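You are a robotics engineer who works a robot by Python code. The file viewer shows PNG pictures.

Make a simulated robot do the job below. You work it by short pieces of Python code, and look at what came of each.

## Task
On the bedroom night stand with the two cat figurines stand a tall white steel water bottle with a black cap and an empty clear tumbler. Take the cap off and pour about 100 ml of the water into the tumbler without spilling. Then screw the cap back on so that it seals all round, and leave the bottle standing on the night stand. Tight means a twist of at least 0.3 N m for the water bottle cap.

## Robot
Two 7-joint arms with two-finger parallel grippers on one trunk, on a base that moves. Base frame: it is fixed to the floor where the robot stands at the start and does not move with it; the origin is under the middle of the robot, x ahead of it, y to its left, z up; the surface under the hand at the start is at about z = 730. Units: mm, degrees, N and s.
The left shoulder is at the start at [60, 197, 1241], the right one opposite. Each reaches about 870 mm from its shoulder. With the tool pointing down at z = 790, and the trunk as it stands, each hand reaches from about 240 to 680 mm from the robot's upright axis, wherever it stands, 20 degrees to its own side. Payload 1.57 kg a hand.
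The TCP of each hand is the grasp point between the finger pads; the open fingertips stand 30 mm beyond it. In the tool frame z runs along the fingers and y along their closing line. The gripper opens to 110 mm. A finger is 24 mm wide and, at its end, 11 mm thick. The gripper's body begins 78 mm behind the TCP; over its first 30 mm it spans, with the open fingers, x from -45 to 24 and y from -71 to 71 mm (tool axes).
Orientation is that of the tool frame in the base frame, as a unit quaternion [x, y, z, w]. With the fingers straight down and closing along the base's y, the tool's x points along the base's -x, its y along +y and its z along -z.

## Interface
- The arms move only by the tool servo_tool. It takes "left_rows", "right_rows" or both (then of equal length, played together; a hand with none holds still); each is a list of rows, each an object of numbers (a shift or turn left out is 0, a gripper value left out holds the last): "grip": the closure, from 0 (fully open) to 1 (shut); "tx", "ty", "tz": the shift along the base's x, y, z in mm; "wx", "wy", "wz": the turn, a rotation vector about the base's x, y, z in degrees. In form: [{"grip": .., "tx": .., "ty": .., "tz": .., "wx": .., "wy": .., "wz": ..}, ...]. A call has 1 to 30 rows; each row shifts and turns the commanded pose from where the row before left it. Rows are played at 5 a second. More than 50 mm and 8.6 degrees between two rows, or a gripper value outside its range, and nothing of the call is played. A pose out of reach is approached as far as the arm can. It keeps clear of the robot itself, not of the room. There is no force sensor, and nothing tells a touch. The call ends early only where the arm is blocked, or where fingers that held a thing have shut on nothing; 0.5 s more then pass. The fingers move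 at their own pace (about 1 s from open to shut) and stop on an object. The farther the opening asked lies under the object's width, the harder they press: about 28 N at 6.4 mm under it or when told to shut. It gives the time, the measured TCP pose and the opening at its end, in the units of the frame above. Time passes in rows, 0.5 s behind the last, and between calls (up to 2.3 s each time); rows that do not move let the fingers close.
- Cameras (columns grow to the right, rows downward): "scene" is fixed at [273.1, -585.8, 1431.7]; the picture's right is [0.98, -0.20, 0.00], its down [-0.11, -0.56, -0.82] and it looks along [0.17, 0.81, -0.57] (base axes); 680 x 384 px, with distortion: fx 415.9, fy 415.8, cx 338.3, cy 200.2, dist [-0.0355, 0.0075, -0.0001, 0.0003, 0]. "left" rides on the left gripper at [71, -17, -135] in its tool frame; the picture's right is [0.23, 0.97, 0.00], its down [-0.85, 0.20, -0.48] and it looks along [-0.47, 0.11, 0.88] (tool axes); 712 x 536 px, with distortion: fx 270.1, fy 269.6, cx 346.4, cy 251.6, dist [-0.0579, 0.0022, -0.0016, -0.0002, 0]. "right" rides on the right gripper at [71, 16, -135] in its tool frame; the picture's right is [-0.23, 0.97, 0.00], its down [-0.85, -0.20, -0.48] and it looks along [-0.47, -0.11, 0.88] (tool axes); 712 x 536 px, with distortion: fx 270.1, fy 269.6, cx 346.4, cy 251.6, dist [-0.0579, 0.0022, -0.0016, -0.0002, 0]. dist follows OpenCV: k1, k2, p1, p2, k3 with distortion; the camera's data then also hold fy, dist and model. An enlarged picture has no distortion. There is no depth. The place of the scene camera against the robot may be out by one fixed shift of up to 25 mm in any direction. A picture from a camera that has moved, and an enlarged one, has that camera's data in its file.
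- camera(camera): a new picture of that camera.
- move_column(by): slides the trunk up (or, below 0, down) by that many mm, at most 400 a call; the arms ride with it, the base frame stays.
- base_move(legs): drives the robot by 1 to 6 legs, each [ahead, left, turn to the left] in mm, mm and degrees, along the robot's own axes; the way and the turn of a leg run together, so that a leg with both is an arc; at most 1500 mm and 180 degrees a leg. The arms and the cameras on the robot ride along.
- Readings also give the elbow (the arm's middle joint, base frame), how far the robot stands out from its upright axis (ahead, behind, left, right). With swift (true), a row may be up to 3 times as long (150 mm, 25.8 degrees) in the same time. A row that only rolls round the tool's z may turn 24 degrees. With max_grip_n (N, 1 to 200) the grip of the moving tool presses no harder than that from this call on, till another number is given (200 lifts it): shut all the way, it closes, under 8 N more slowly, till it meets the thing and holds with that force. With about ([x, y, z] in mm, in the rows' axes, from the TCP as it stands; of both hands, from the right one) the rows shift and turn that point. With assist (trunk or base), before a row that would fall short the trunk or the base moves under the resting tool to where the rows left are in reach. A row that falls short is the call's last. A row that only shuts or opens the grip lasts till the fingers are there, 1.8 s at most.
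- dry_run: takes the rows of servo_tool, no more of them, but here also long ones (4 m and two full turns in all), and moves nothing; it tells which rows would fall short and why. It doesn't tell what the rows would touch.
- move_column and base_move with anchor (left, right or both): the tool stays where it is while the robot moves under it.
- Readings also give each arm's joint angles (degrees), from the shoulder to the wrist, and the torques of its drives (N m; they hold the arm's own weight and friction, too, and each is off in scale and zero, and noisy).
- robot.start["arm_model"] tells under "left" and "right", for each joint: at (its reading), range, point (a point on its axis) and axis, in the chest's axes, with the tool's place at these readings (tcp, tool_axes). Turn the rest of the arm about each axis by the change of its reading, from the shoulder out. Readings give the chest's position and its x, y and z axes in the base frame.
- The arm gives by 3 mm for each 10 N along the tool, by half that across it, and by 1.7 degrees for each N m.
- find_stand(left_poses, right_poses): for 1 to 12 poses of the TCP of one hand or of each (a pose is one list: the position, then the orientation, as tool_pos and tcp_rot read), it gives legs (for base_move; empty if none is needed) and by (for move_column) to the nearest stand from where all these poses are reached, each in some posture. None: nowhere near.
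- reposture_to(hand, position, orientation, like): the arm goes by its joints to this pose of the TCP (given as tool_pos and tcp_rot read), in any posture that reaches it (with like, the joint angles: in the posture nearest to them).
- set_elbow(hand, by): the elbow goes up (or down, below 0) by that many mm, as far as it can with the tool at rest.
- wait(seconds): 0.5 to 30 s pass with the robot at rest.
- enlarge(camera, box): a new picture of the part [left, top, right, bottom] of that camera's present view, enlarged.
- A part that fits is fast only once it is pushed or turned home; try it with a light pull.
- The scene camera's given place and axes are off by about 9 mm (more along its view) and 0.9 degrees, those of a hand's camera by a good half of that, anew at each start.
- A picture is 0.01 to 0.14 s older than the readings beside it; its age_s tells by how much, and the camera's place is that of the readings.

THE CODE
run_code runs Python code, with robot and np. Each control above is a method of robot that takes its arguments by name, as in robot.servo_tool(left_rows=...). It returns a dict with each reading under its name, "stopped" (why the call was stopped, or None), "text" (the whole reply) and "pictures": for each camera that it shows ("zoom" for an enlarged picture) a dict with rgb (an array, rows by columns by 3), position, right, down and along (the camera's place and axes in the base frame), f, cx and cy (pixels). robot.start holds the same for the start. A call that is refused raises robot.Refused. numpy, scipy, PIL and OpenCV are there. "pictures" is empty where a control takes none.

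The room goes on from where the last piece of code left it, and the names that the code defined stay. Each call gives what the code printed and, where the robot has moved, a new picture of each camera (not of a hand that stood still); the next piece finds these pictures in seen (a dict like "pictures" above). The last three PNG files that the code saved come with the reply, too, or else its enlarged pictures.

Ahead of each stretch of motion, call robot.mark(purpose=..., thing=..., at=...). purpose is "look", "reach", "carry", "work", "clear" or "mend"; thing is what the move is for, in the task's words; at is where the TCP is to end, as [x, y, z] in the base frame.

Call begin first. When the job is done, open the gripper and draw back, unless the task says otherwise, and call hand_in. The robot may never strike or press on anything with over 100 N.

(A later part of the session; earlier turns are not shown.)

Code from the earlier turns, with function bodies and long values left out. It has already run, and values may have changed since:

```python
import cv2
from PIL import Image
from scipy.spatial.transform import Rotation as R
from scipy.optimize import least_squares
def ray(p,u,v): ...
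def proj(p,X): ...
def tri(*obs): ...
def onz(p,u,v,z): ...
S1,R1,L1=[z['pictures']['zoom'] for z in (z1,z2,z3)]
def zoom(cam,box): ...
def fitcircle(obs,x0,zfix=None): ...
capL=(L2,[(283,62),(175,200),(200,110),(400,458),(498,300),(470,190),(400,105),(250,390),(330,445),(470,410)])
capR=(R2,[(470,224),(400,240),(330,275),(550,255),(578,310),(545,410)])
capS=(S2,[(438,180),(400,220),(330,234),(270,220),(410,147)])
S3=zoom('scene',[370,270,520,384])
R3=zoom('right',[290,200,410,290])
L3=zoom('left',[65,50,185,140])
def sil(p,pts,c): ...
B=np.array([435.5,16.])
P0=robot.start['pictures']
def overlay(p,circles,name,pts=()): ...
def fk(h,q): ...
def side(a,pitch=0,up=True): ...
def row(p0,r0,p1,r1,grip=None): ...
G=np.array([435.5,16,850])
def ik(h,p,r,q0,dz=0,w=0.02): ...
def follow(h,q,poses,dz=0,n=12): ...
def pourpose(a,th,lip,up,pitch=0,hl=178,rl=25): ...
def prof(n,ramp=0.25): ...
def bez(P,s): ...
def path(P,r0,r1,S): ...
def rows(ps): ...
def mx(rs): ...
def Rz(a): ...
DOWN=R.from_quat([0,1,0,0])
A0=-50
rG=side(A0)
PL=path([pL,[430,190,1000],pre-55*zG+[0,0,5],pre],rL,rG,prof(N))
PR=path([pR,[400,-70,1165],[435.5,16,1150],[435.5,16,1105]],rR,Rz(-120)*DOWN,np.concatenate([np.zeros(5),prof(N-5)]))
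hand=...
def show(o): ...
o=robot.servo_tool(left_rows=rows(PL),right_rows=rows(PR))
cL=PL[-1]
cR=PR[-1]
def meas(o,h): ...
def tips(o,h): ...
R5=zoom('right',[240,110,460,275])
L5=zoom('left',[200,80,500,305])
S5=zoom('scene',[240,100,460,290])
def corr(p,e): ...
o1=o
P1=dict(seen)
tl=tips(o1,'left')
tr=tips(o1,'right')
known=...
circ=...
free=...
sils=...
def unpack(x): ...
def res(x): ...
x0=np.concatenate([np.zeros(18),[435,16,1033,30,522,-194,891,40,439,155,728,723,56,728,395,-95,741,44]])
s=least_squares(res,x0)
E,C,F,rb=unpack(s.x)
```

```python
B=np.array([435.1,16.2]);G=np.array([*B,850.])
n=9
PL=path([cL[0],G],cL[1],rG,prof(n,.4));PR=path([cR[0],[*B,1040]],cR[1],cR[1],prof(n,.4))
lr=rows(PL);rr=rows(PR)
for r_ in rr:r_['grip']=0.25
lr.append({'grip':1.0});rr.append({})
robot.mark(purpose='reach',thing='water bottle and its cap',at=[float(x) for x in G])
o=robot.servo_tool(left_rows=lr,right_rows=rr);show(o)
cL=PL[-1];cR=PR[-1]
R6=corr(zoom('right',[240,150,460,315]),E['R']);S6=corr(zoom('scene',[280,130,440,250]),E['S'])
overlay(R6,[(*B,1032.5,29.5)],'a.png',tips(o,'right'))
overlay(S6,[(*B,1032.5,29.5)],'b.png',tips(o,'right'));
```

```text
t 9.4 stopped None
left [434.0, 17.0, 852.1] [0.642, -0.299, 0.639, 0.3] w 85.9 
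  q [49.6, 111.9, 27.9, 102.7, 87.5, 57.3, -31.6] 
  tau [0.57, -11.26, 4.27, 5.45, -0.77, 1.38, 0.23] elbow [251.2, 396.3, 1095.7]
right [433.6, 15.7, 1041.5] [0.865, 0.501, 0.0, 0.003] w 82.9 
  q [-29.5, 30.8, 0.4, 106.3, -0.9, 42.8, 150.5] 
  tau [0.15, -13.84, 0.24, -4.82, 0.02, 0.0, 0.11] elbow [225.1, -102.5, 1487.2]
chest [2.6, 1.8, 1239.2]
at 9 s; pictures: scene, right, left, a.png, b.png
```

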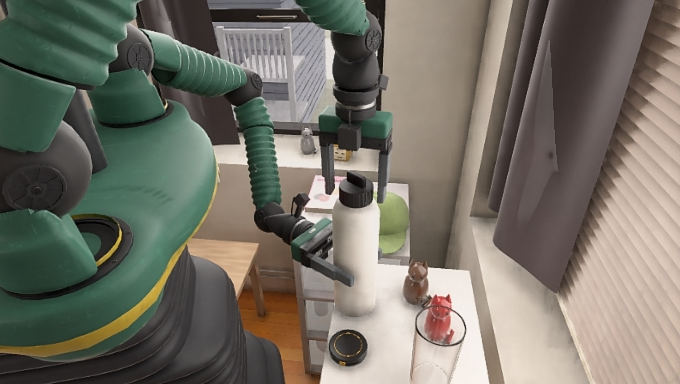

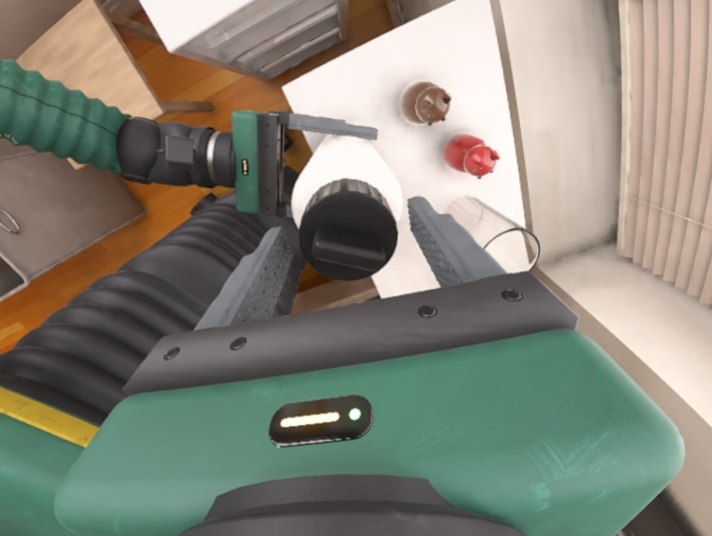

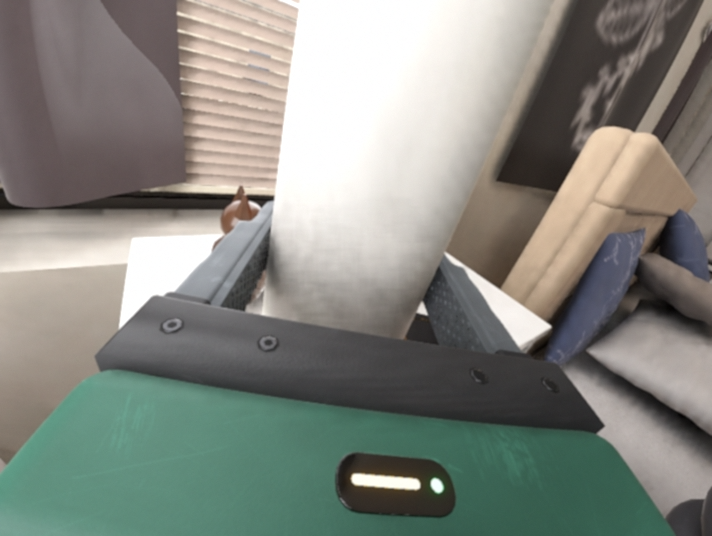

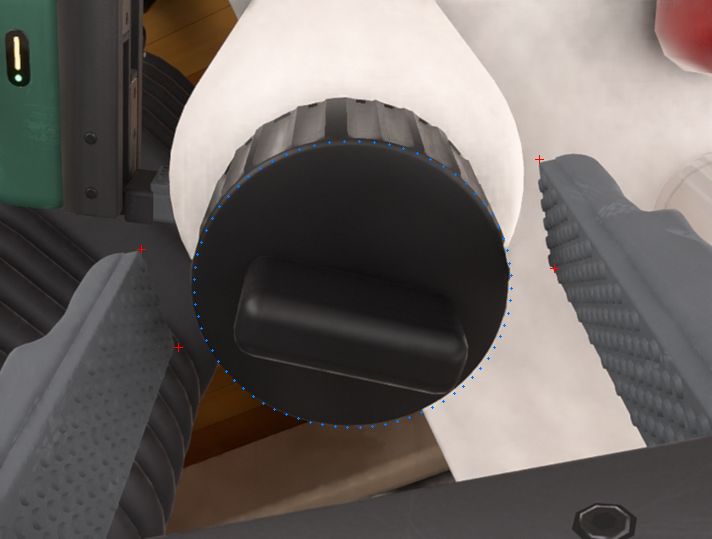

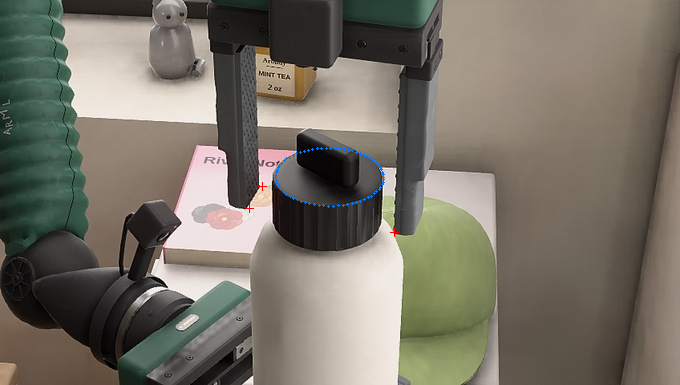

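```python
o_grasp=o
robot.mark(purpose='reach',thing='water bottle cap',at=[435,16,1039.5])
o=robot.servo_tool(right_rows=[dict(tx=1.2,ty=0.6,tz=-2,grip=0.4),dict(grip=1.0)]);show(o)
cR=(cR[0]+[1.2,.6,-2],cR[1]);o_cap=o
R7=corr(zoom('right',[240,150,460,315]),E['R']);S7=corr(zoom('scene',[300,155,414,219]),E['S'])
if 54<o['right_gripper_width']<62:
    robot.mark(purpose='work',thing='water bottle cap',at=[435,16,1042])
    S=prof(26,.2);rr=[dict(wz=float(300*d),tz=float(2.5*d)) for d in np.diff(S)]
    rr=[dict(wz=r_['wz']) for r_ in rr]
    print(mx(rr),robot.dry_run(right_rows=rr)['text'])
    o=robot.servo_tool(right_rows=rr);show(o)
    cR=(cR[0],Rz(300)*cR[1])
    R8=corr(zoom('right',[240,150,460,315]),E['R']);S8=corr(zoom('scene',[300,155,414,219]),E['S'])
    overlay(S7,[(*B,1032.5,29.5)],'a.png');overlay(S8,[(*B,1032.5,29.5)],'b.png');Image.fromarray(np.hstack([R7['rgb'],R8['rgb']])).save('c.png')
```

```text
t 10.5 stopped None
left [433.9, 17.1, 852.1] [0.643, -0.298, 0.639, 0.299] w 85.9 
  q [49.7, 111.9, 27.9, 102.7, 87.5, 57.3, -31.6] 
  tau [0.62, -10.78, 4.74, 5.28, -0.91, 1.65, 0.21] elbow [251.2, 396.3, 1095.7]
right [434.6, 16.4, 1039.2] [0.865, 0.501, -0.001, 0.003] w 58.2 
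  q [-29.5, 31.3, 0.4, 105.9, -0.9, 42.7, 150.4] 
  tau [-0.03, -12.95, 0.53, -4.73, 0.08, -0.05, 0.09] elbow [227.5, -101.2, 1487.5]
chest [2.6, 1.7, 1239.3]
(np.float64(0.0), np.float64(13.5)) every row is in reach
t 16.2 stopped None
left [433.8, 17.1, 852.1] [0.642, -0.298, 0.64, 0.299] w 85.9 
  q [49.6, 112.0, 27.9, 102.6, 87.5, 57.3, -31.6] 
  tau [0.44, -10.67, 4.81, 5.75, -1.07, 1.79, 0.22] elbow [252.8, 394.0, 1095.2]
right [435.3, 16.1, 1042.6] [1.0, 0.005, -0.002, 0.002] w 58.2 
  q [17.3, 53.5, 66.4, 105.4, -56.4, 62.4, -109.0] 
  tau [0.57, -10.53, 4.68, -2.54, -0.17, 0.15, 0.05] elbow [315.5, -244.4, 1415.4]
chest [2.7, 1.8, 1240.2]
at 16 s; pictures: scene, right, left, a.png, b.png, c.png
```

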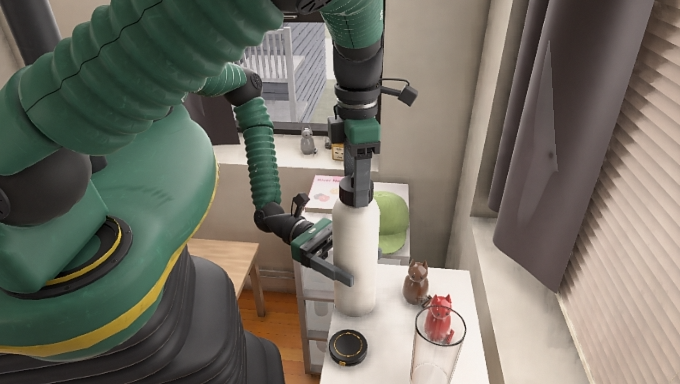

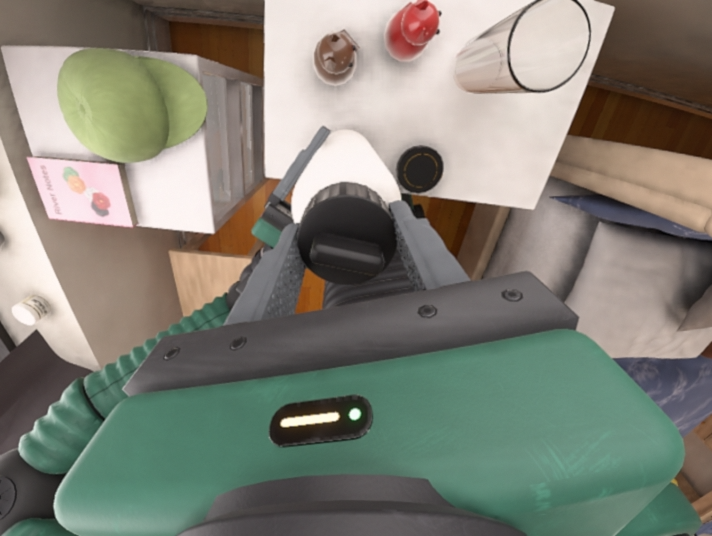

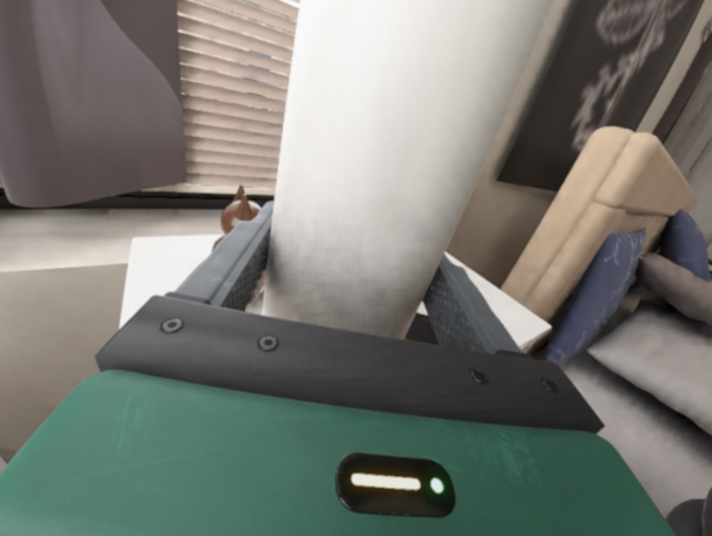

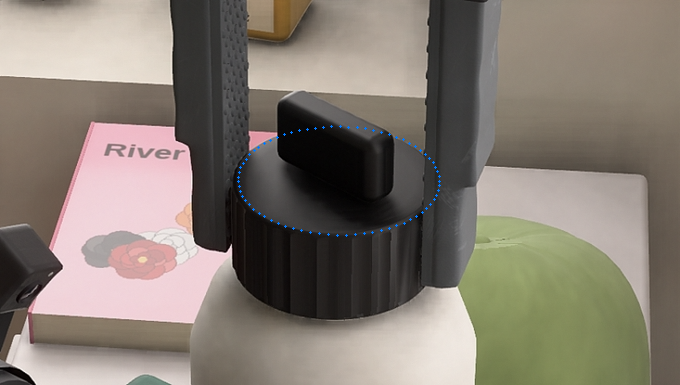

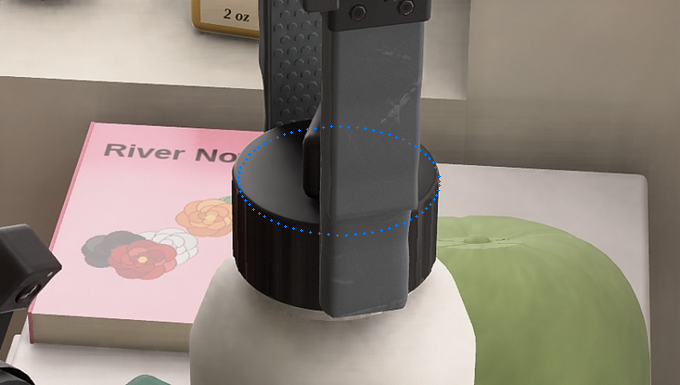

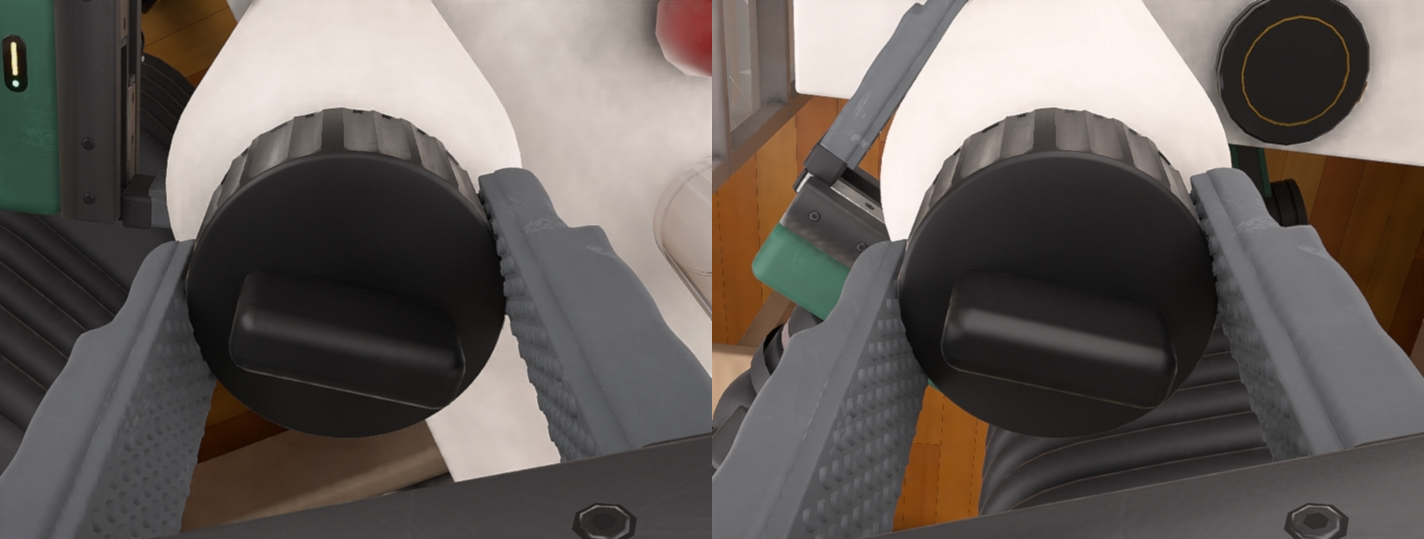

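```python
o_un=o;P_un=dict(seen)
R9=corr(zoom('right',[430,0,610,135]),E['R'])
robot.mark(purpose='work',thing='water bottle cap',at=[435,16,1047])
o=robot.servo_tool(right_rows=[dict(tz=3),dict(tz=3),dict(tz=2.5)]);show(o)
cR=(cR[0]+[0,0,8.5],cR[1])
S9=corr(zoom('scene',[300,155,414,219]),E['S'])
overlay(S9,[(*B,1032.5,29.5)],'a.png');overlay(R9,[tuple(C['rim']),(*C['rim'][:2],740,31.4)],'b.png');
```

```text
t 17.1 stopped None
left [433.8, 17.1, 852.1] [0.643, -0.298, 0.639, 0.3] w 85.9 
  q [49.7, 111.9, 27.8, 102.6, 87.4, 57.4, -31.5] 
  tau [0.52, -11.75, 4.97, 5.55, -0.79, 1.46, 0.3] elbow [252.8, 394.0, 1095.2]
right [434.2, 15.9, 1047.6] [1.0, 0.002, -0.002, 0.004] w 59.0 
  q [17.5, 52.9, 66.9, 105.2, -55.6, 63.0, -109.1] 
  tau [0.39, -12.69, 5.98, -3.83, 0.01, 0.1, 0.08] elbow [313.8, -242.3, 1417.6]
chest [3.2, 1.8, 1240.1]
at 17 s; pictures: scene, right, left, a.png, b.png
```

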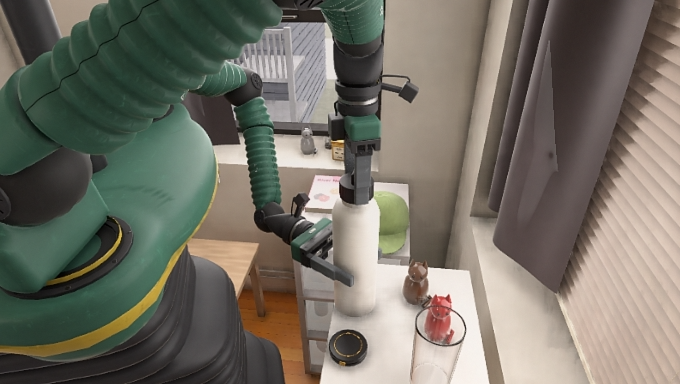

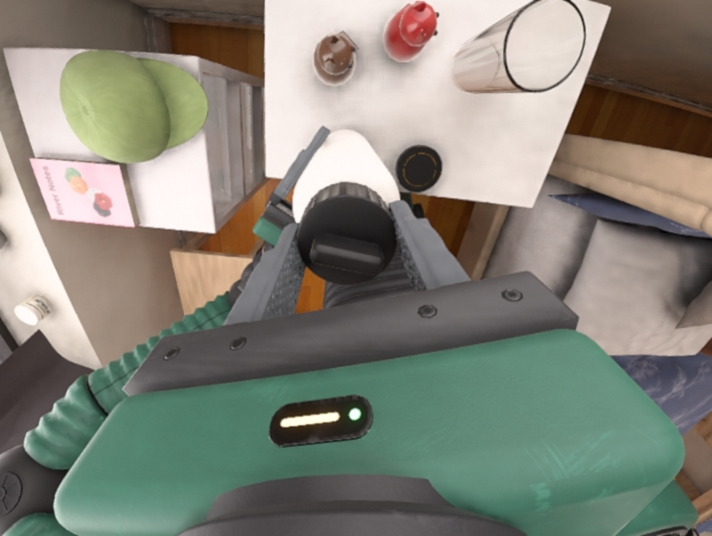

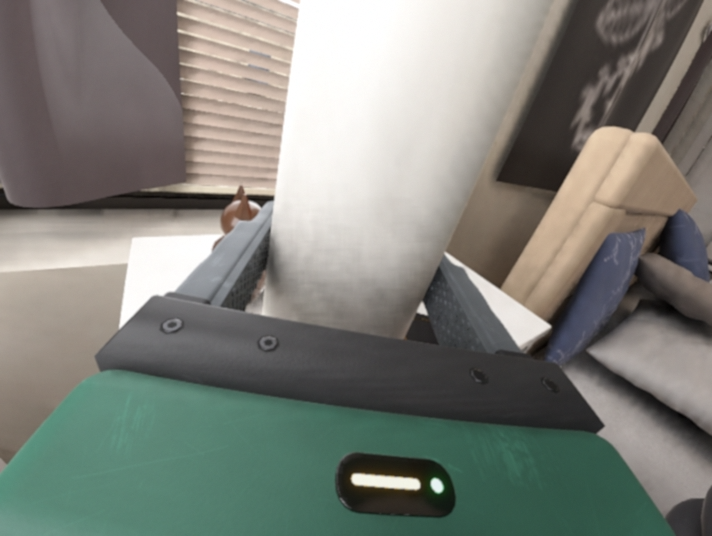

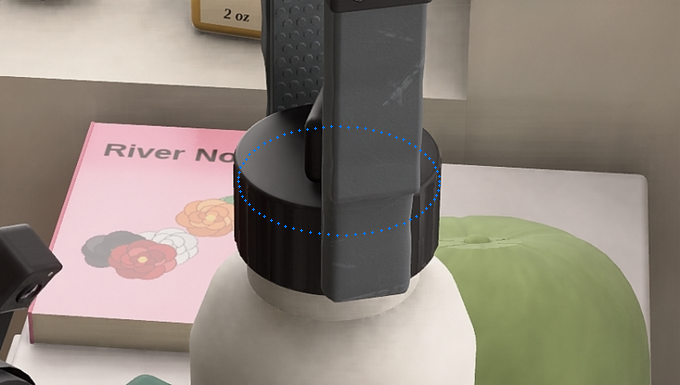

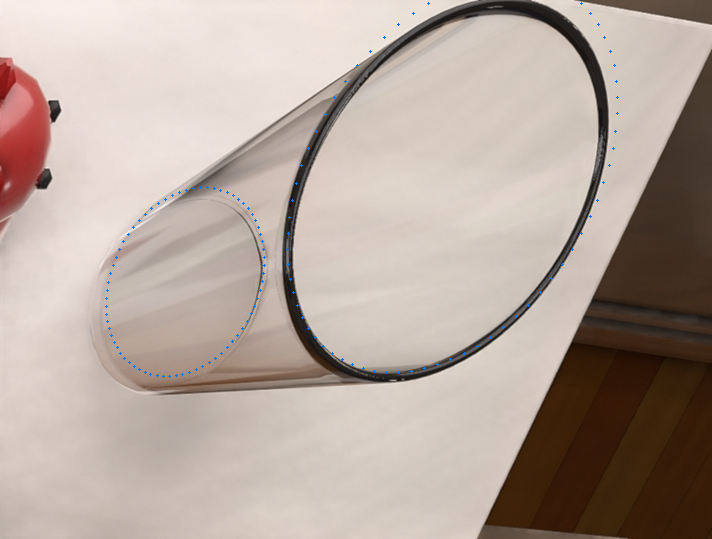

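```python
o_lift=o;cR_lift=cR
r1=Rz(40)*cR[1];off=r1.apply([71,16,-135]);p1=np.array([B[0]-off[0]+1.2,B[1]-off[1]+.6,1085])
up=np.array([cR[0][0],cR[0][1],1076])
PR=path([cR[0],up],cR[1],cR[1],[0,.15,.42,.72,1])+path([up,up+[0,0,14],p1+[15,8,3],p1],cR[1],r1,np.cumsum([0,.12,.15,.16,.16,.15,.13,.09,.04]))[1:]
print(p1,mx(rows(PR)),robot.dry_run(right_rows=rows(PR))['text'])
robot.mark(purpose='carry',thing='water bottle cap',at=[float(x) for x in p1])
o=robot.servo_tool(right_rows=rows(PR));show(o);cR=PR[-1]
pr=robot.camera(camera='right')['pictures']['right'];u,v=proj(pr,[*B,1028])[0];print(u,v)
R10=corr(zoom('right',[int(u-72),int(v-60),int(u+72),int(v+60)]),E['R']);S10=corr(zoom('scene',[300,165,414,229]),E['S'])
```

```text
[ 371.62624278  -16.5812092  1085.        ] (np.float64(15.4), np.float64(6.4)) every row is in reach
t 20.0 stopped None
left [433.5, 17.2, 852.1] [0.642, -0.298, 0.639, 0.3] w 85.9 
  q [49.7, 111.8, 27.8, 102.7, 87.3, 57.4, -31.4] 
  tau [0.44, -11.12, 5.17, 5.49, -1.1, 1.75, 0.16] elbow [252.8, 394.0, 1095.2]
right [370.3, -17.6, 1085.4] [0.94, 0.342, -0.001, 0.002] w 57.9 
  q [32.6, 50.0, 83.6, 120.9, -56.4, 66.4, -141.3] 
  tau [-0.05, -9.05, 5.66, -3.82, 0.06, 0.11, 0.12] elbow [280.8, -297.0, 1436.2]
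chest [3.3, 1.3, 1239.2]
346.8313778917557 105.89312247190273
at 20 s; pictures: scene, right, left, 047_zoom.png, 048_zoom.png
```

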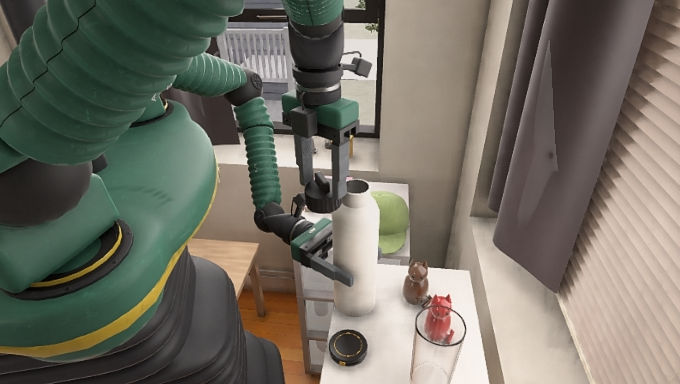

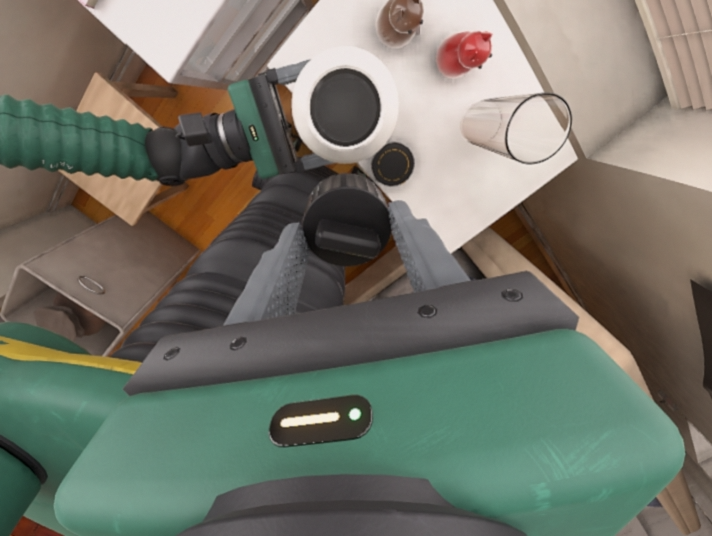

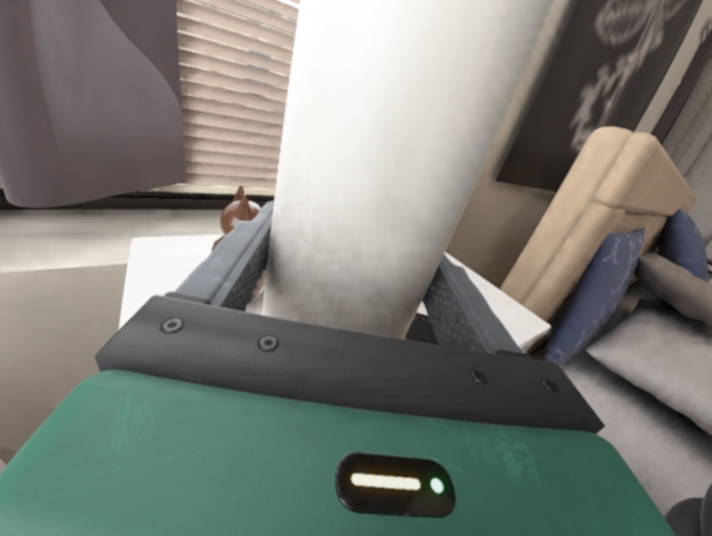

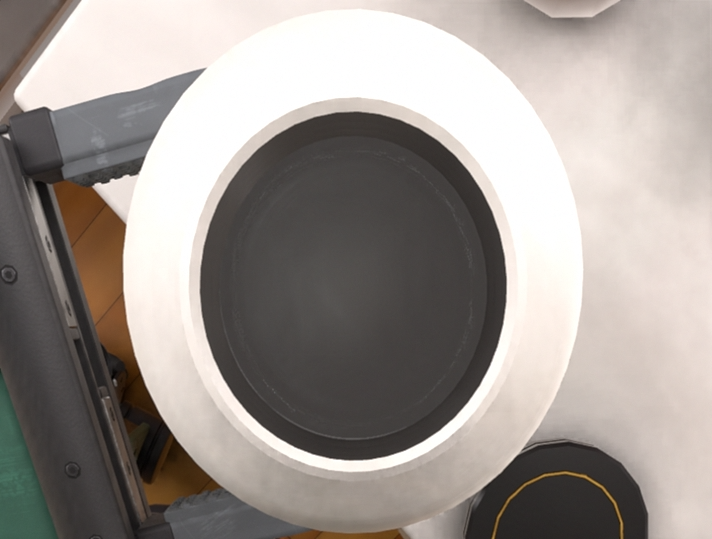

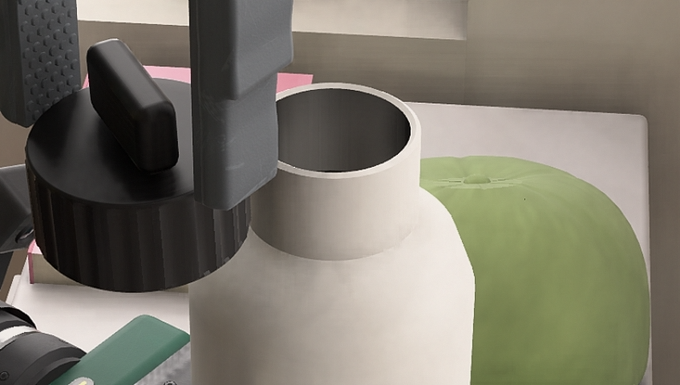

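```python
mo=fitcircle([(R10,[(355,97),(189,285),(517,290),(352,472)]),(S10,[(330,83),(421,128),(335,178),(400,160),(390,96)])],[435,16,1029,25]);print('outer',mo)
mi=fitcircle([(R10,[(355,111),(200,285),(506,290),(352,460)]),(S10,[(330,88),(412,128),(335,171)])],[435,16,1029,25]);print('inner',mi)
for z in(880,860,840,820,735):
    print(z,fitcircle([(R10,[(355,137),(219,290),(488,290),(350,438)])],[435,16,z,25],zfix=z))
print('bottom',fitcircle([(R10,[(355,150),(231,290),(476,290),(350,426)])],[435,16,735,25],zfix=735))
im=R10['rgb'].astype(float);Image.fromarray(np.clip((im-35)*4,0,255).astype(np.uint8)).save('a.png')
R11=corr(zoom('right',[450,75,590,180]),E['R'])
overlay(R11,[tuple(C['rim']),(*C['rim'][:2],740,31.4)],'b.png');
```

```text
outer (array([ 433.3,   15.4, 1029.8,   24.9]), np.float64(0.78))
inner (array([ 433.1,   15.4, 1030. ,   22.6]), np.float64(0.37))
880 (array([431.8,  15.4, 879.8,  35. ]), np.float64(0.26))
860 (array([431.6,  15.3, 860. ,  37.1]), np.float64(0.28))
840 (array([431.5,  15.3, 839.1,  39.1]), np.float64(0.29))
820 (array([431.3,  15.3, 819.6,  41.2]), np.float64(0.31))
735 (array([430.7,  15.2, 657.7,  49.9]), np.float64(0.38))
bottom (array([ 430.9,   15.3, -119.5,   45.6]), np.float64(0.19))
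at 20 s; pictures: a.png, b.png
```

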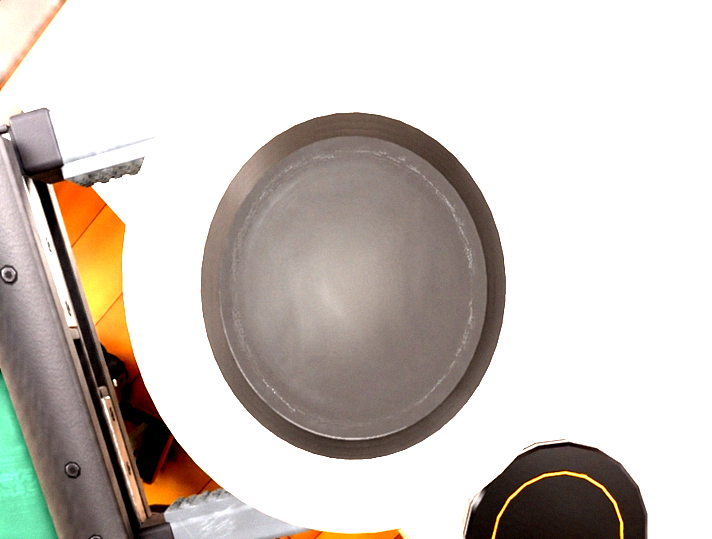

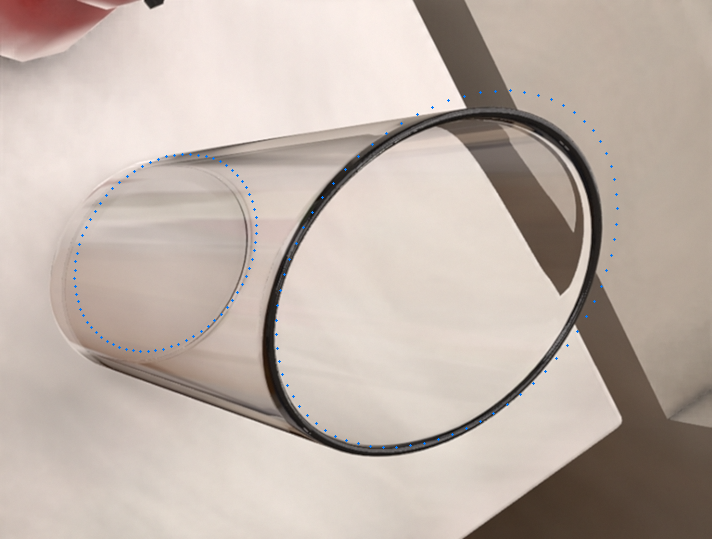

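```python
S1c=corr(S1,E['S'])
print('brown ears',sil(S1c,[(384,178),(403,179)],[564,-3]),'red',sil(S1c,[(421,236),(445,235)],[574,-99]))
print('brown ear L',sil(corr(L5,E['L']),[(167,211),(177,224)],[564,-3]))
print('headboard',tri((corr(P0['right'],E['R']),97,206),(corr(P1['left'],E['L']),588,126)),tri((corr(P0['right'],E['R']),120,239),(corr(P1['left'],E['L']),556,124)))
def vol(th,rin=41.3,zb=734):
    zs=np.arange(zb,1030,1.)+.5;r=np.interp(zs,[zb,968,985,1000,1004,1030],[rin,rin,rin-2.5,29,22.6,22.6])
    t=np.radians(th);x0=22.6-(1030-zs)/np.tan(t)
    c=np.clip(x0/r,-1,1);return (r*r*(np.arccos(c)-c*np.sqrt(1-c*c))).sum()/1000
for th in(76,78,80,82,83,84,85,86,87,88,89,90):print(th,[round(vol(th,r_)) for r_ in(41.3,39,37)])
qR=np.array(o['right_joint angles'])
T=np.array([519.5,-193.5])
def handcam(h,p,r):
    ref=o['pictures'][h] if h in o['pictures'] else seen[h]
    p0,r0=meas(o,h);Q=r*r0.inv();q=dict(ref)
    q['position']=p+Q.apply(ref['position']-p0)
    for k in('right','down','along'):q[k]=Q.apply(ref[k])
    return q
ims=[]
for p,yaw,tilt in(([370,-215,900],120,30),([380,-230,880],140,40),([385,-230,860],165,50),([350,-180,930],110,10)):
    r=R.from_rotvec([0,-tilt,0],degrees=True)*Rz(yaw)*DOWN;p=np.array(p,float)
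    q=handcam('right',p,r);print(p,yaw,tilt,q['position'].round(0),'turn',np.degrees((r*cR[1].inv()).magnitude()).round(0));follow('right',qR,[cR,(p,r)])
    print(robot.dry_run(right_rows=[row(*cR,p,r)])['text'])
    ims.append(overlay(q,[(*T,889,40),(*T,771,32),(*T,730,34)],None,[[*T,915]]))
Image.fromarray(np.vstack([np.hstack(ims[:2]),np.hstack(ims[2:])])).save('a.png')
```

```text
brown ears [(-14.5, 845.7), (8.4, 848.8)] red [(-15.3, 840.0), (10.1, 850.3)]
brown ear L [(-6.6, 844.2), (-1.2, 838.7)]
headboard (array([ 305.5, -450.1,  999.3]), [0.6, 0.6]) (array([ 354.3, -457.1,  990.6]), [1.1, 1.1])
76 [1028, 925, 839]
78 [940, 848, 770]
80 [830, 747, 678]
82 [710, 634, 572]
83 [648, 576, 517]
84 [586, 517, 461]
85 [524, 459, 406]
86 [462, 401, 351]
87 [402, 345, 298]
88 [344, 290, 246]
89 [287, 237, 197]
90 [233, 187, 151]
[ 370. -215.  900.] 120 30 [ 322. -285. 1028.] turn 103.0
    [  72.   86.   53.  147. -152.   66.  -28.] 17.2 elbow [ 181. -486. 1238.] wrist [ 262. -217. 1105.]
right hand would fall short: row 1 (row 1: joint 4 at its end (1 is at the shoulder); short by 124.0 mm and 47.0 degrees; the last pose is in reach with the trunk moved by 50.0 mm; with assist the robot looks for a place from which the rows are in reach)
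[ 380. -230.  880.] 140 40 [ 328. -288. 1012.] turn 88.0
    [ 129.  135.   44.  147. -164.   73. -114.] 22.4 elbow [ -47. -370. 1002.] wrist [ 230. -247. 1072.]
right hand would fall short: row 1 (row 1: joint 4 at its end (1 is at the shoulder); short by 162.0 mm and 48.0 degrees; the last pose is in reach with the trunk moved by 50.0 mm; with assist the robot looks for a place from which the rows are in reach)
[ 385. -230.  860.] 165 50 [ 324. -263.  997.] turn 73.0
    [ 129.  128.   42.  142. -164.   53. -137.] 42.3 elbow [ -66. -391. 1028.] wrist [ 222. -271. 1037.]
right hand would fall short: row 1 (row 1: joint 4 at its end (1 is at the shoulder); short by 187.0 mm and 45.0 degrees; another posture of the arm reaches the last pose; with assist the robot looks for a place from which the rows are in reach)
[ 350. -180.  930.] 110 10 [ 336. -252. 1065.] turn 110.0
    [  45.   50.   50.  144. -110.   36.  -11.] 0.0 elbow [ 259. -357. 1421.] wrist [ 308. -180. 1169.]
every row is in reach
at 20 s; pictures: scene, a.png
```

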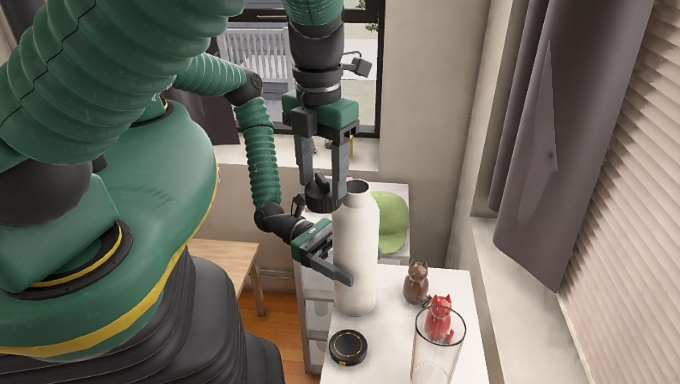

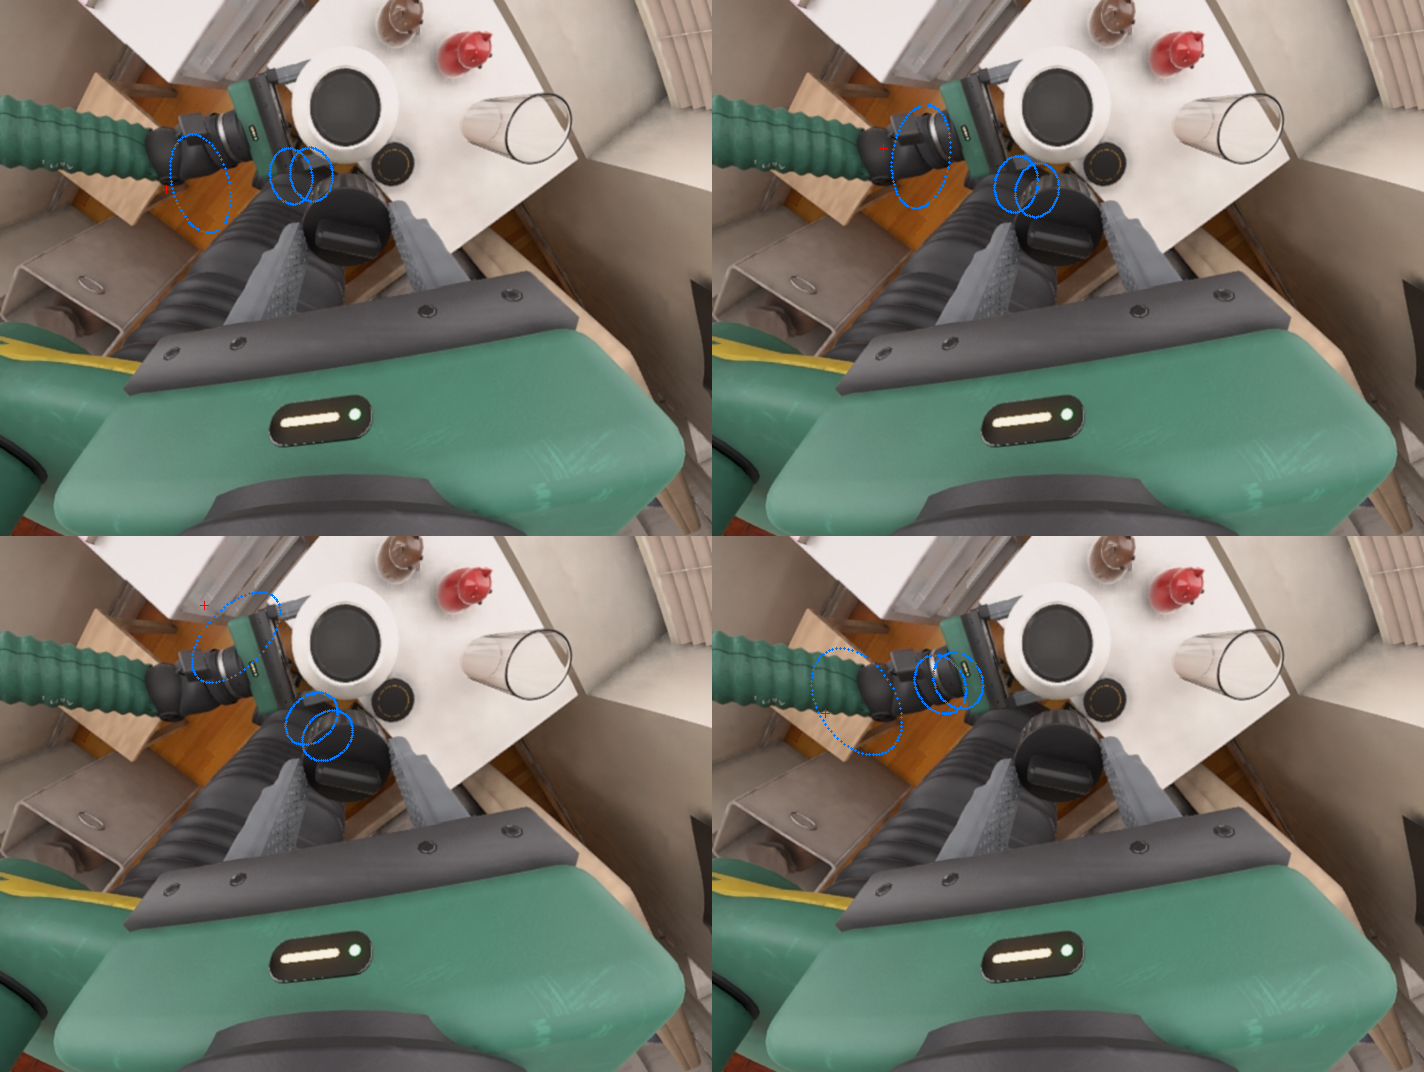

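```python
acc=[zoom('right',[290,62,404,150]) for i in range(3)]
im=np.mean([a['rgb'].astype(float) for a in acc],0);Rin=corr(acc[0],E['R'])
g=im.mean(2);Image.fromarray(np.clip((im-50)*7,0,255).astype(np.uint8)).resize((1068,808)).save('a.png')
hp=cv2.GaussianBlur(g,(0,0),1)-cv2.medianBlur(g.astype(np.uint8),31)
Image.fromarray(np.clip(128+hp*30,0,255).astype(np.uint8)).resize((1068,808)).save('b.png')
print(Rin['position'])
```

```text
[ 434.36057215   15.70168032 1220.06076875]
at 20 s; pictures: a.png, b.png
```

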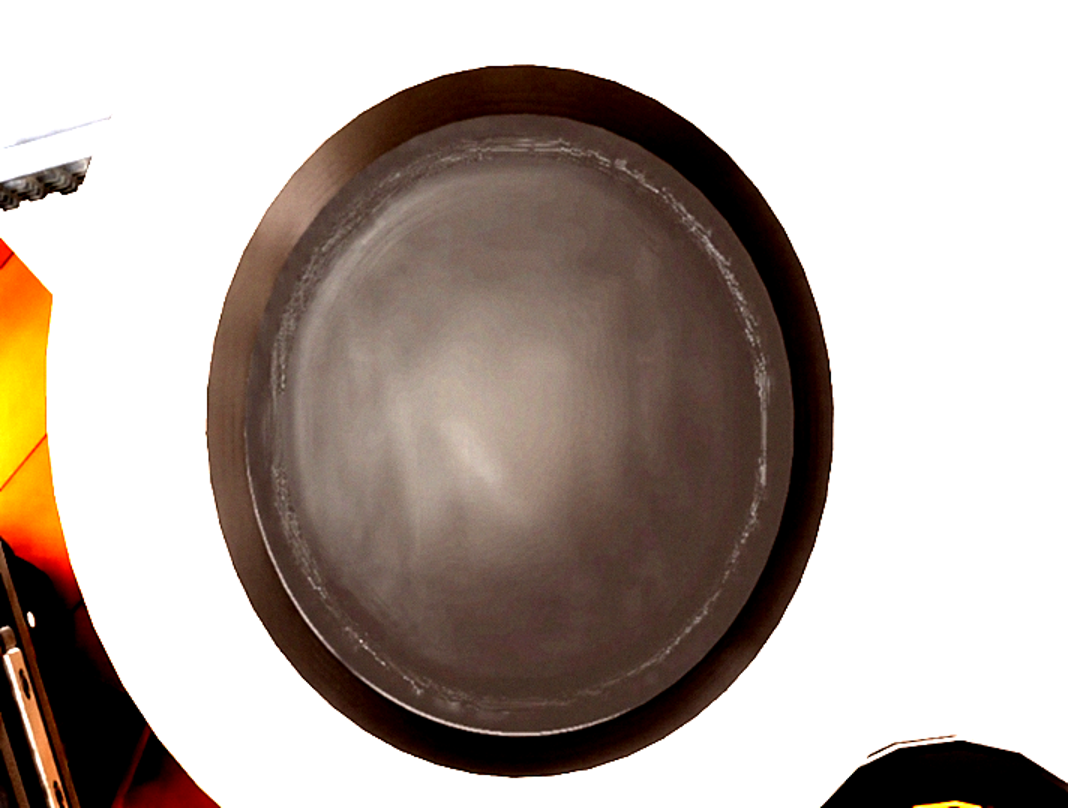

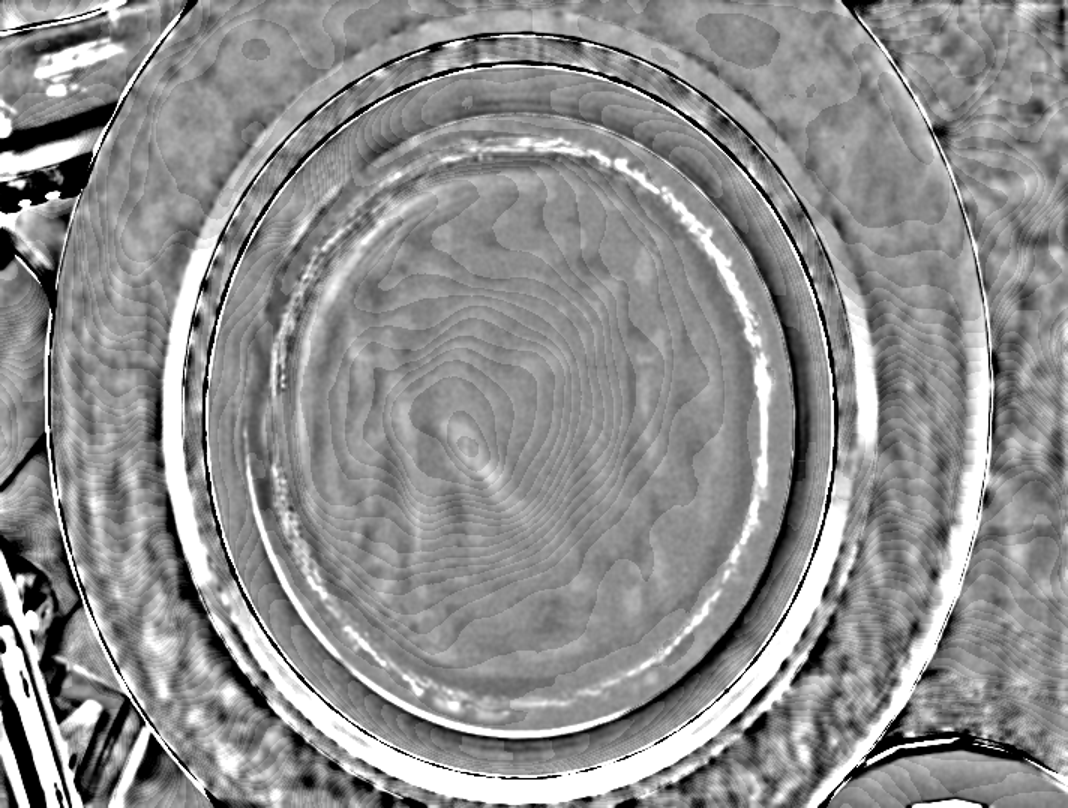

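```python
AP=-25
ax=np.array([np.cos(np.radians(AP)),np.sin(np.radians(AP)),0]);pd=np.array([ax[1],-ax[0],0])
LIP=np.array([*T,0])-9*pd
def pp(th,z):
    p,r=pourpose(AP,th,LIP,True);p[2]=z;return p,r
aa=np.linspace(0,2*np.pi,24,endpoint=False)
bot=np.array([[x,r_*np.cos(a),r_*np.sin(a)] for x,r_ in [(x,44) for x in range(-122,125,12)]+[(135,40),(150,28),(165,25),(178,25)] for a in aa])
fing=np.array([[x,s_*y,z] for x in(-12,12) for s_ in(-1,1) for y,z in((55,30),(56,10),(61,-5),(61,-25),(61,-45),(66,-65))]+[[x,y,z] for x in(-45,-10,24) for y in(-75,-35,0,35,75) for z in(-78,-108,-130)])
cloud=np.vstack([bot,fing])
def clr(p,r):
    H=p+r.apply(cloud);out=[]
    for c,rad,top in(([564,-3],30,848),([574,-99],30,848),(T,41,890)):
        out.append(np.hypot(np.maximum(np.hypot(*(H[:,:2]-c).T)-rad,0),np.maximum(H[:,2]-top,0)).min().round(0))
    return out,H[:,2].min().round(0)
def sm(s,a,b):
    t=np.clip((s-a)/(b-a),0,1);return t*t*(3-2*t)
def carry(s,pe,the,g=G):
    p=bez([g,g+[0,0,85],[g[0]+25,g[1]-25,pe[2]+14],pe],s)
    a=A0+(AP-A0)*sm(s,.1,1);t=np.clip((s-.2)/.8,0,1);th=the*(t*t*(2-t))
    a_=np.radians(a);return p,R.from_rotvec(np.array([np.cos(a_),np.sin(a_),0])*np.radians(th))*side(a)
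pe,re=pp(58,958)
N=30
PL=[carry(s,pe,58) for s in np.concatenate([np.zeros(6),prof(N-6,.3)])]
pk=np.array([362,-195,900.]);rk=R.from_rotvec([0,-8,0],degrees=True)*Rz(105)*DOWN
PR=path([cR[0],[350,-130,1085],[360,-195,1010],pk],cR[1],rk,np.concatenate([prof(21),np.ones(N-21)]))
hand2=np.vstack([hand*[1,.7,1],[[30*np.cos(a),30*np.sin(a),36] for a in aa]])
for (p,r),(p2,r2) in list(zip(PL,PR))[::2]:
    H=p+r.apply(np.vstack([cloud,hand]));H2=p2+r2.apply(hand2)
    print(p.round(0),clr(p,r),'hands',np.linalg.norm(H[:,None]-H2[None],axis=2).min().round(0))
for th,z in((58,958),(65,948),(70,942),(75,936),(80,932),(85,928),(90,928)):
    p,r=pp(th,z);H=p+r.apply(np.vstack([cloud,hand]));print(th,p.round(0),clr(p,r),'lip',(p+r.apply([178,25,0])).round(0),np.linalg.norm(H[:,None]-H2[None],axis=2).min().round(0))
print(mx(rows(PL)),mx(rows(PR)),robot.dry_run(left_rows=rows(PL),right_rows=rows(PR))['text'])
print(robot.dry_run(left_rows=rows(PL[::3]+[pp(70,942),pp(80,932),pp(92,928)]))['text'])
follow('right',qR,PR[:22:7]);follow('left',np.array(o['left_joint angles']),PL[6::8]+[pp(88,928)])
```

```text
[435.  16. 850.] ([np.float64(45.0), np.float64(107.0), np.float64(141.0)], np.float64(728.0)) hands 27.0
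[435.  16. 850.] ([np.float64(45.0), np.float64(107.0), np.float64(141.0)], np.float64(728.0)) hands 32.0
[435.  16. 850.] ([np.float64(45.0), np.float64(107.0), np.float64(141.0)], np.float64(728.0)) hands 49.0
[435.  16. 850.] ([np.float64(45.0), np.float64(107.0), np.float64(141.0)], np.float64(728.0)) hands 68.0
[435.  16. 856.] ([np.float64(44.0), np.float64(107.0), np.float64(141.0)], np.float64(734.0)) hands 78.0
[436.  16. 871.] ([np.float64(45.0), np.float64(106.0), np.float64(140.0)], np.float64(749.0)) hands 87.0
[438.  14. 891.] ([np.float64(52.0), np.float64(103.0), np.float64(138.0)], np.float64(769.0)) hands 102.0
[443.  11. 911.] ([np.float64(46.0), np.float64(97.0), np.float64(133.0)], np.float64(788.0)) hands 93.0
[452.   6. 928.] ([np.float64(31.0), np.float64(87.0), np.float64(124.0)], np.float64(802.0)) hands 94.0
[464.   0. 941.] ([np.float64(13.0), np.float64(77.0), np.float64(112.0)], np.float64(812.0)) hands 93.0
[481.  -6. 951.] ([np.float64(0.0), np.float64(69.0), np.float64(101.0)], np.float64(821.0)) hands 84.0
[503. -14. 958.] ([np.float64(0.0), np.float64(66.0), np.float64(93.0)], np.float64(831.0)) hands 78.0
[531. -22. 961.] ([np.float64(0.0), np.float64(66.0), np.float64(86.0)], np.float64(841.0)) hands 82.0
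[560. -29. 961.] ([np.float64(10.0), np.float64(62.0), np.float64(88.0)], np.float64(850.0)) hands 76.0
[584. -35. 959.] ([np.float64(25.0), np.float64(56.0), np.float64(86.0)], np.float64(855.0)) hands 72.0
[593. -37. 958.] ([np.float64(26.0), np.float64(54.0), np.float64(84.0)], np.float64(856.0)) hands 74.0
58 [593. -37. 958.] ([np.float64(26.0), np.float64(54.0), np.float64(84.0)], np.float64(856.0)) lip [ 523. -185. 1031.] 74.0
65 [596. -30. 948.] ([np.float64(15.0), np.float64(49.0), np.float64(68.0)], np.float64(857.0)) lip [ 523. -185. 1001.] 85.0
70 [598. -26. 942.] ([np.float64(12.0), np.float64(44.0), np.float64(54.0)], np.float64(856.0)) lip [ 523. -185.  979.] 95.0
75 [599. -24. 936.] ([np.float64(13.0), np.float64(40.0), np.float64(40.0)], np.float64(852.0)) lip [ 523. -185.  958.] 100.0
80 [599. -23. 932.] ([np.float64(12.0), np.float64(39.0), np.float64(27.0)], np.float64(850.0)) lip [ 523. -185.  938.] 102.0
85 [599. -23. 928.] ([np.float64(9.0), np.float64(40.0), np.float64(14.0)], np.float64(849.0)) lip [ 523. -185.  919.] 99.0
90 [599. -24. 928.] ([np.float64(10.0), np.float64(36.0), np.float64(10.0)], np.float64(853.0)) lip [ 523. -185.  903.] 95.0
(np.float64(15.5), np.float64(5.5)) (np.float64(17.3), np.float64(6.7)) every row is in reach
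every row is in reach
    [  52.   43.   83.  133.  -56.   54. -118.] 0.0 elbow [ 218. -347. 1465.] wrist [ 351. -112. 1309.]
    [ 51.  38.  58. 141. -73.  31. -71.] 0.0 elbow [ 214. -339. 1472.] wrist [ 334. -186. 1229.]
    [  43.   56.   44.  138. -110.   35.  -10.] 0.0 elbow [ 273. -366. 1395.] wrist [ 328. -195. 1141.]
    [ 53. 106.  33. 115.  96.  54. -41.] 0.0 elbow [ 250.  415. 1123.] wrist [278. 189. 911.]
    [ 44. 108.  44. 119. 124.  65. -93.] 0.0 elbow [ 282.  378. 1118.] wrist [295. 111. 957.]
    [  30.  106.   51.  103.  136.   66. -113.] 0.0 elbow [ 328.  318. 1135.] wrist [373.  66. 958.]
    [  24.  102.   43.   98.  137.   71. -132.] 0.0 elbow [ 341.  296. 1148.] wrist [379.  79. 928.]
at 20 s; pictures: scene
```

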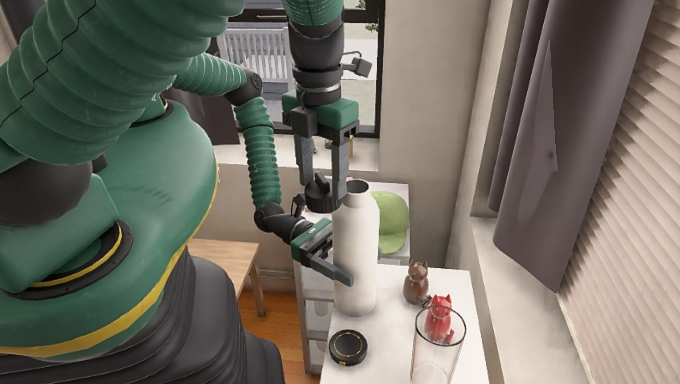

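```python
AP=-20
ax=np.array([np.cos(np.radians(AP)),np.sin(np.radians(AP)),0]);pd=np.array([ax[1],-ax[0],0])
LIP=np.array([*T,0])-10*pd
G1=G+[0,0,95]
N=23
pk=np.array([355,-205,900.])
PR=path([cR[0],[345,-130,1085],[352,-205,1010],pk],cR[1],rk,prof(N))
PL=path([G,G1],rG,rG,np.concatenate([np.zeros(9),prof(N-9,.4)]))
d=robot.dry_run(left_rows=rows(PL),right_rows=rows(PR));print(mx(rows(PR)),d['text'])
o_before=o
if 'every row is in reach' in d['text']:
    robot.mark(purpose='carry',thing='water bottle',at=[float(x) for x in G1])
    o=robot.servo_tool(left_rows=rows(PL),right_rows=rows(PR));show(o);cL=PL[-1];cR=PR[-1]
    p,r=meas(o,'left');p0,r0=meas(o_before,'left')
    mouth_t=r0.inv().apply(np.array([433.6,15.6,1030])-p0);axis_t=r0.inv().apply([0,0,1]);print(mouth_t,axis_t)
    m=p+r.apply(mouth_t)
    S11=corr(zoom('scene',[280,110,440,300]),E['S']);overlay(S11,[(*m,25),(*(m-300*r.apply(axis_t)),40)],'a.png')
```

```text
(np.float64(16.3), np.float64(6.1)) every row is in reach
t 25.6 stopped None
left [434.2, 15.9, 945.7] [0.642, -0.3, 0.639, 0.299] w 85.9 
  q [53.9, 99.4, 32.7, 122.0, 96.8, 53.1, -39.6] 
  tau [1.02, -12.28, 8.08, 7.21, -1.83, 2.72, 0.19] elbow [251.7, 429.8, 1159.5]
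right [353.4, -206.3, 902.1] [0.793, -0.606, 0.054, -0.039] w 57.9 
  q [46.4, 54.4, 44.3, 140.9, -112.2, 35.1, -10.5] 
  tau [-0.12, -10.13, 4.03, -0.03, -0.14, 0.14, 0.12] elbow [260.9, -371.3, 1399.5]
chest [3.9, -0.8, 1238.7]
[177.89696024   1.72624616   0.81951938] [ 0.99998699  0.0043591  -0.00264888]
at 26 s; pictures: scene, right, left, a.png
```

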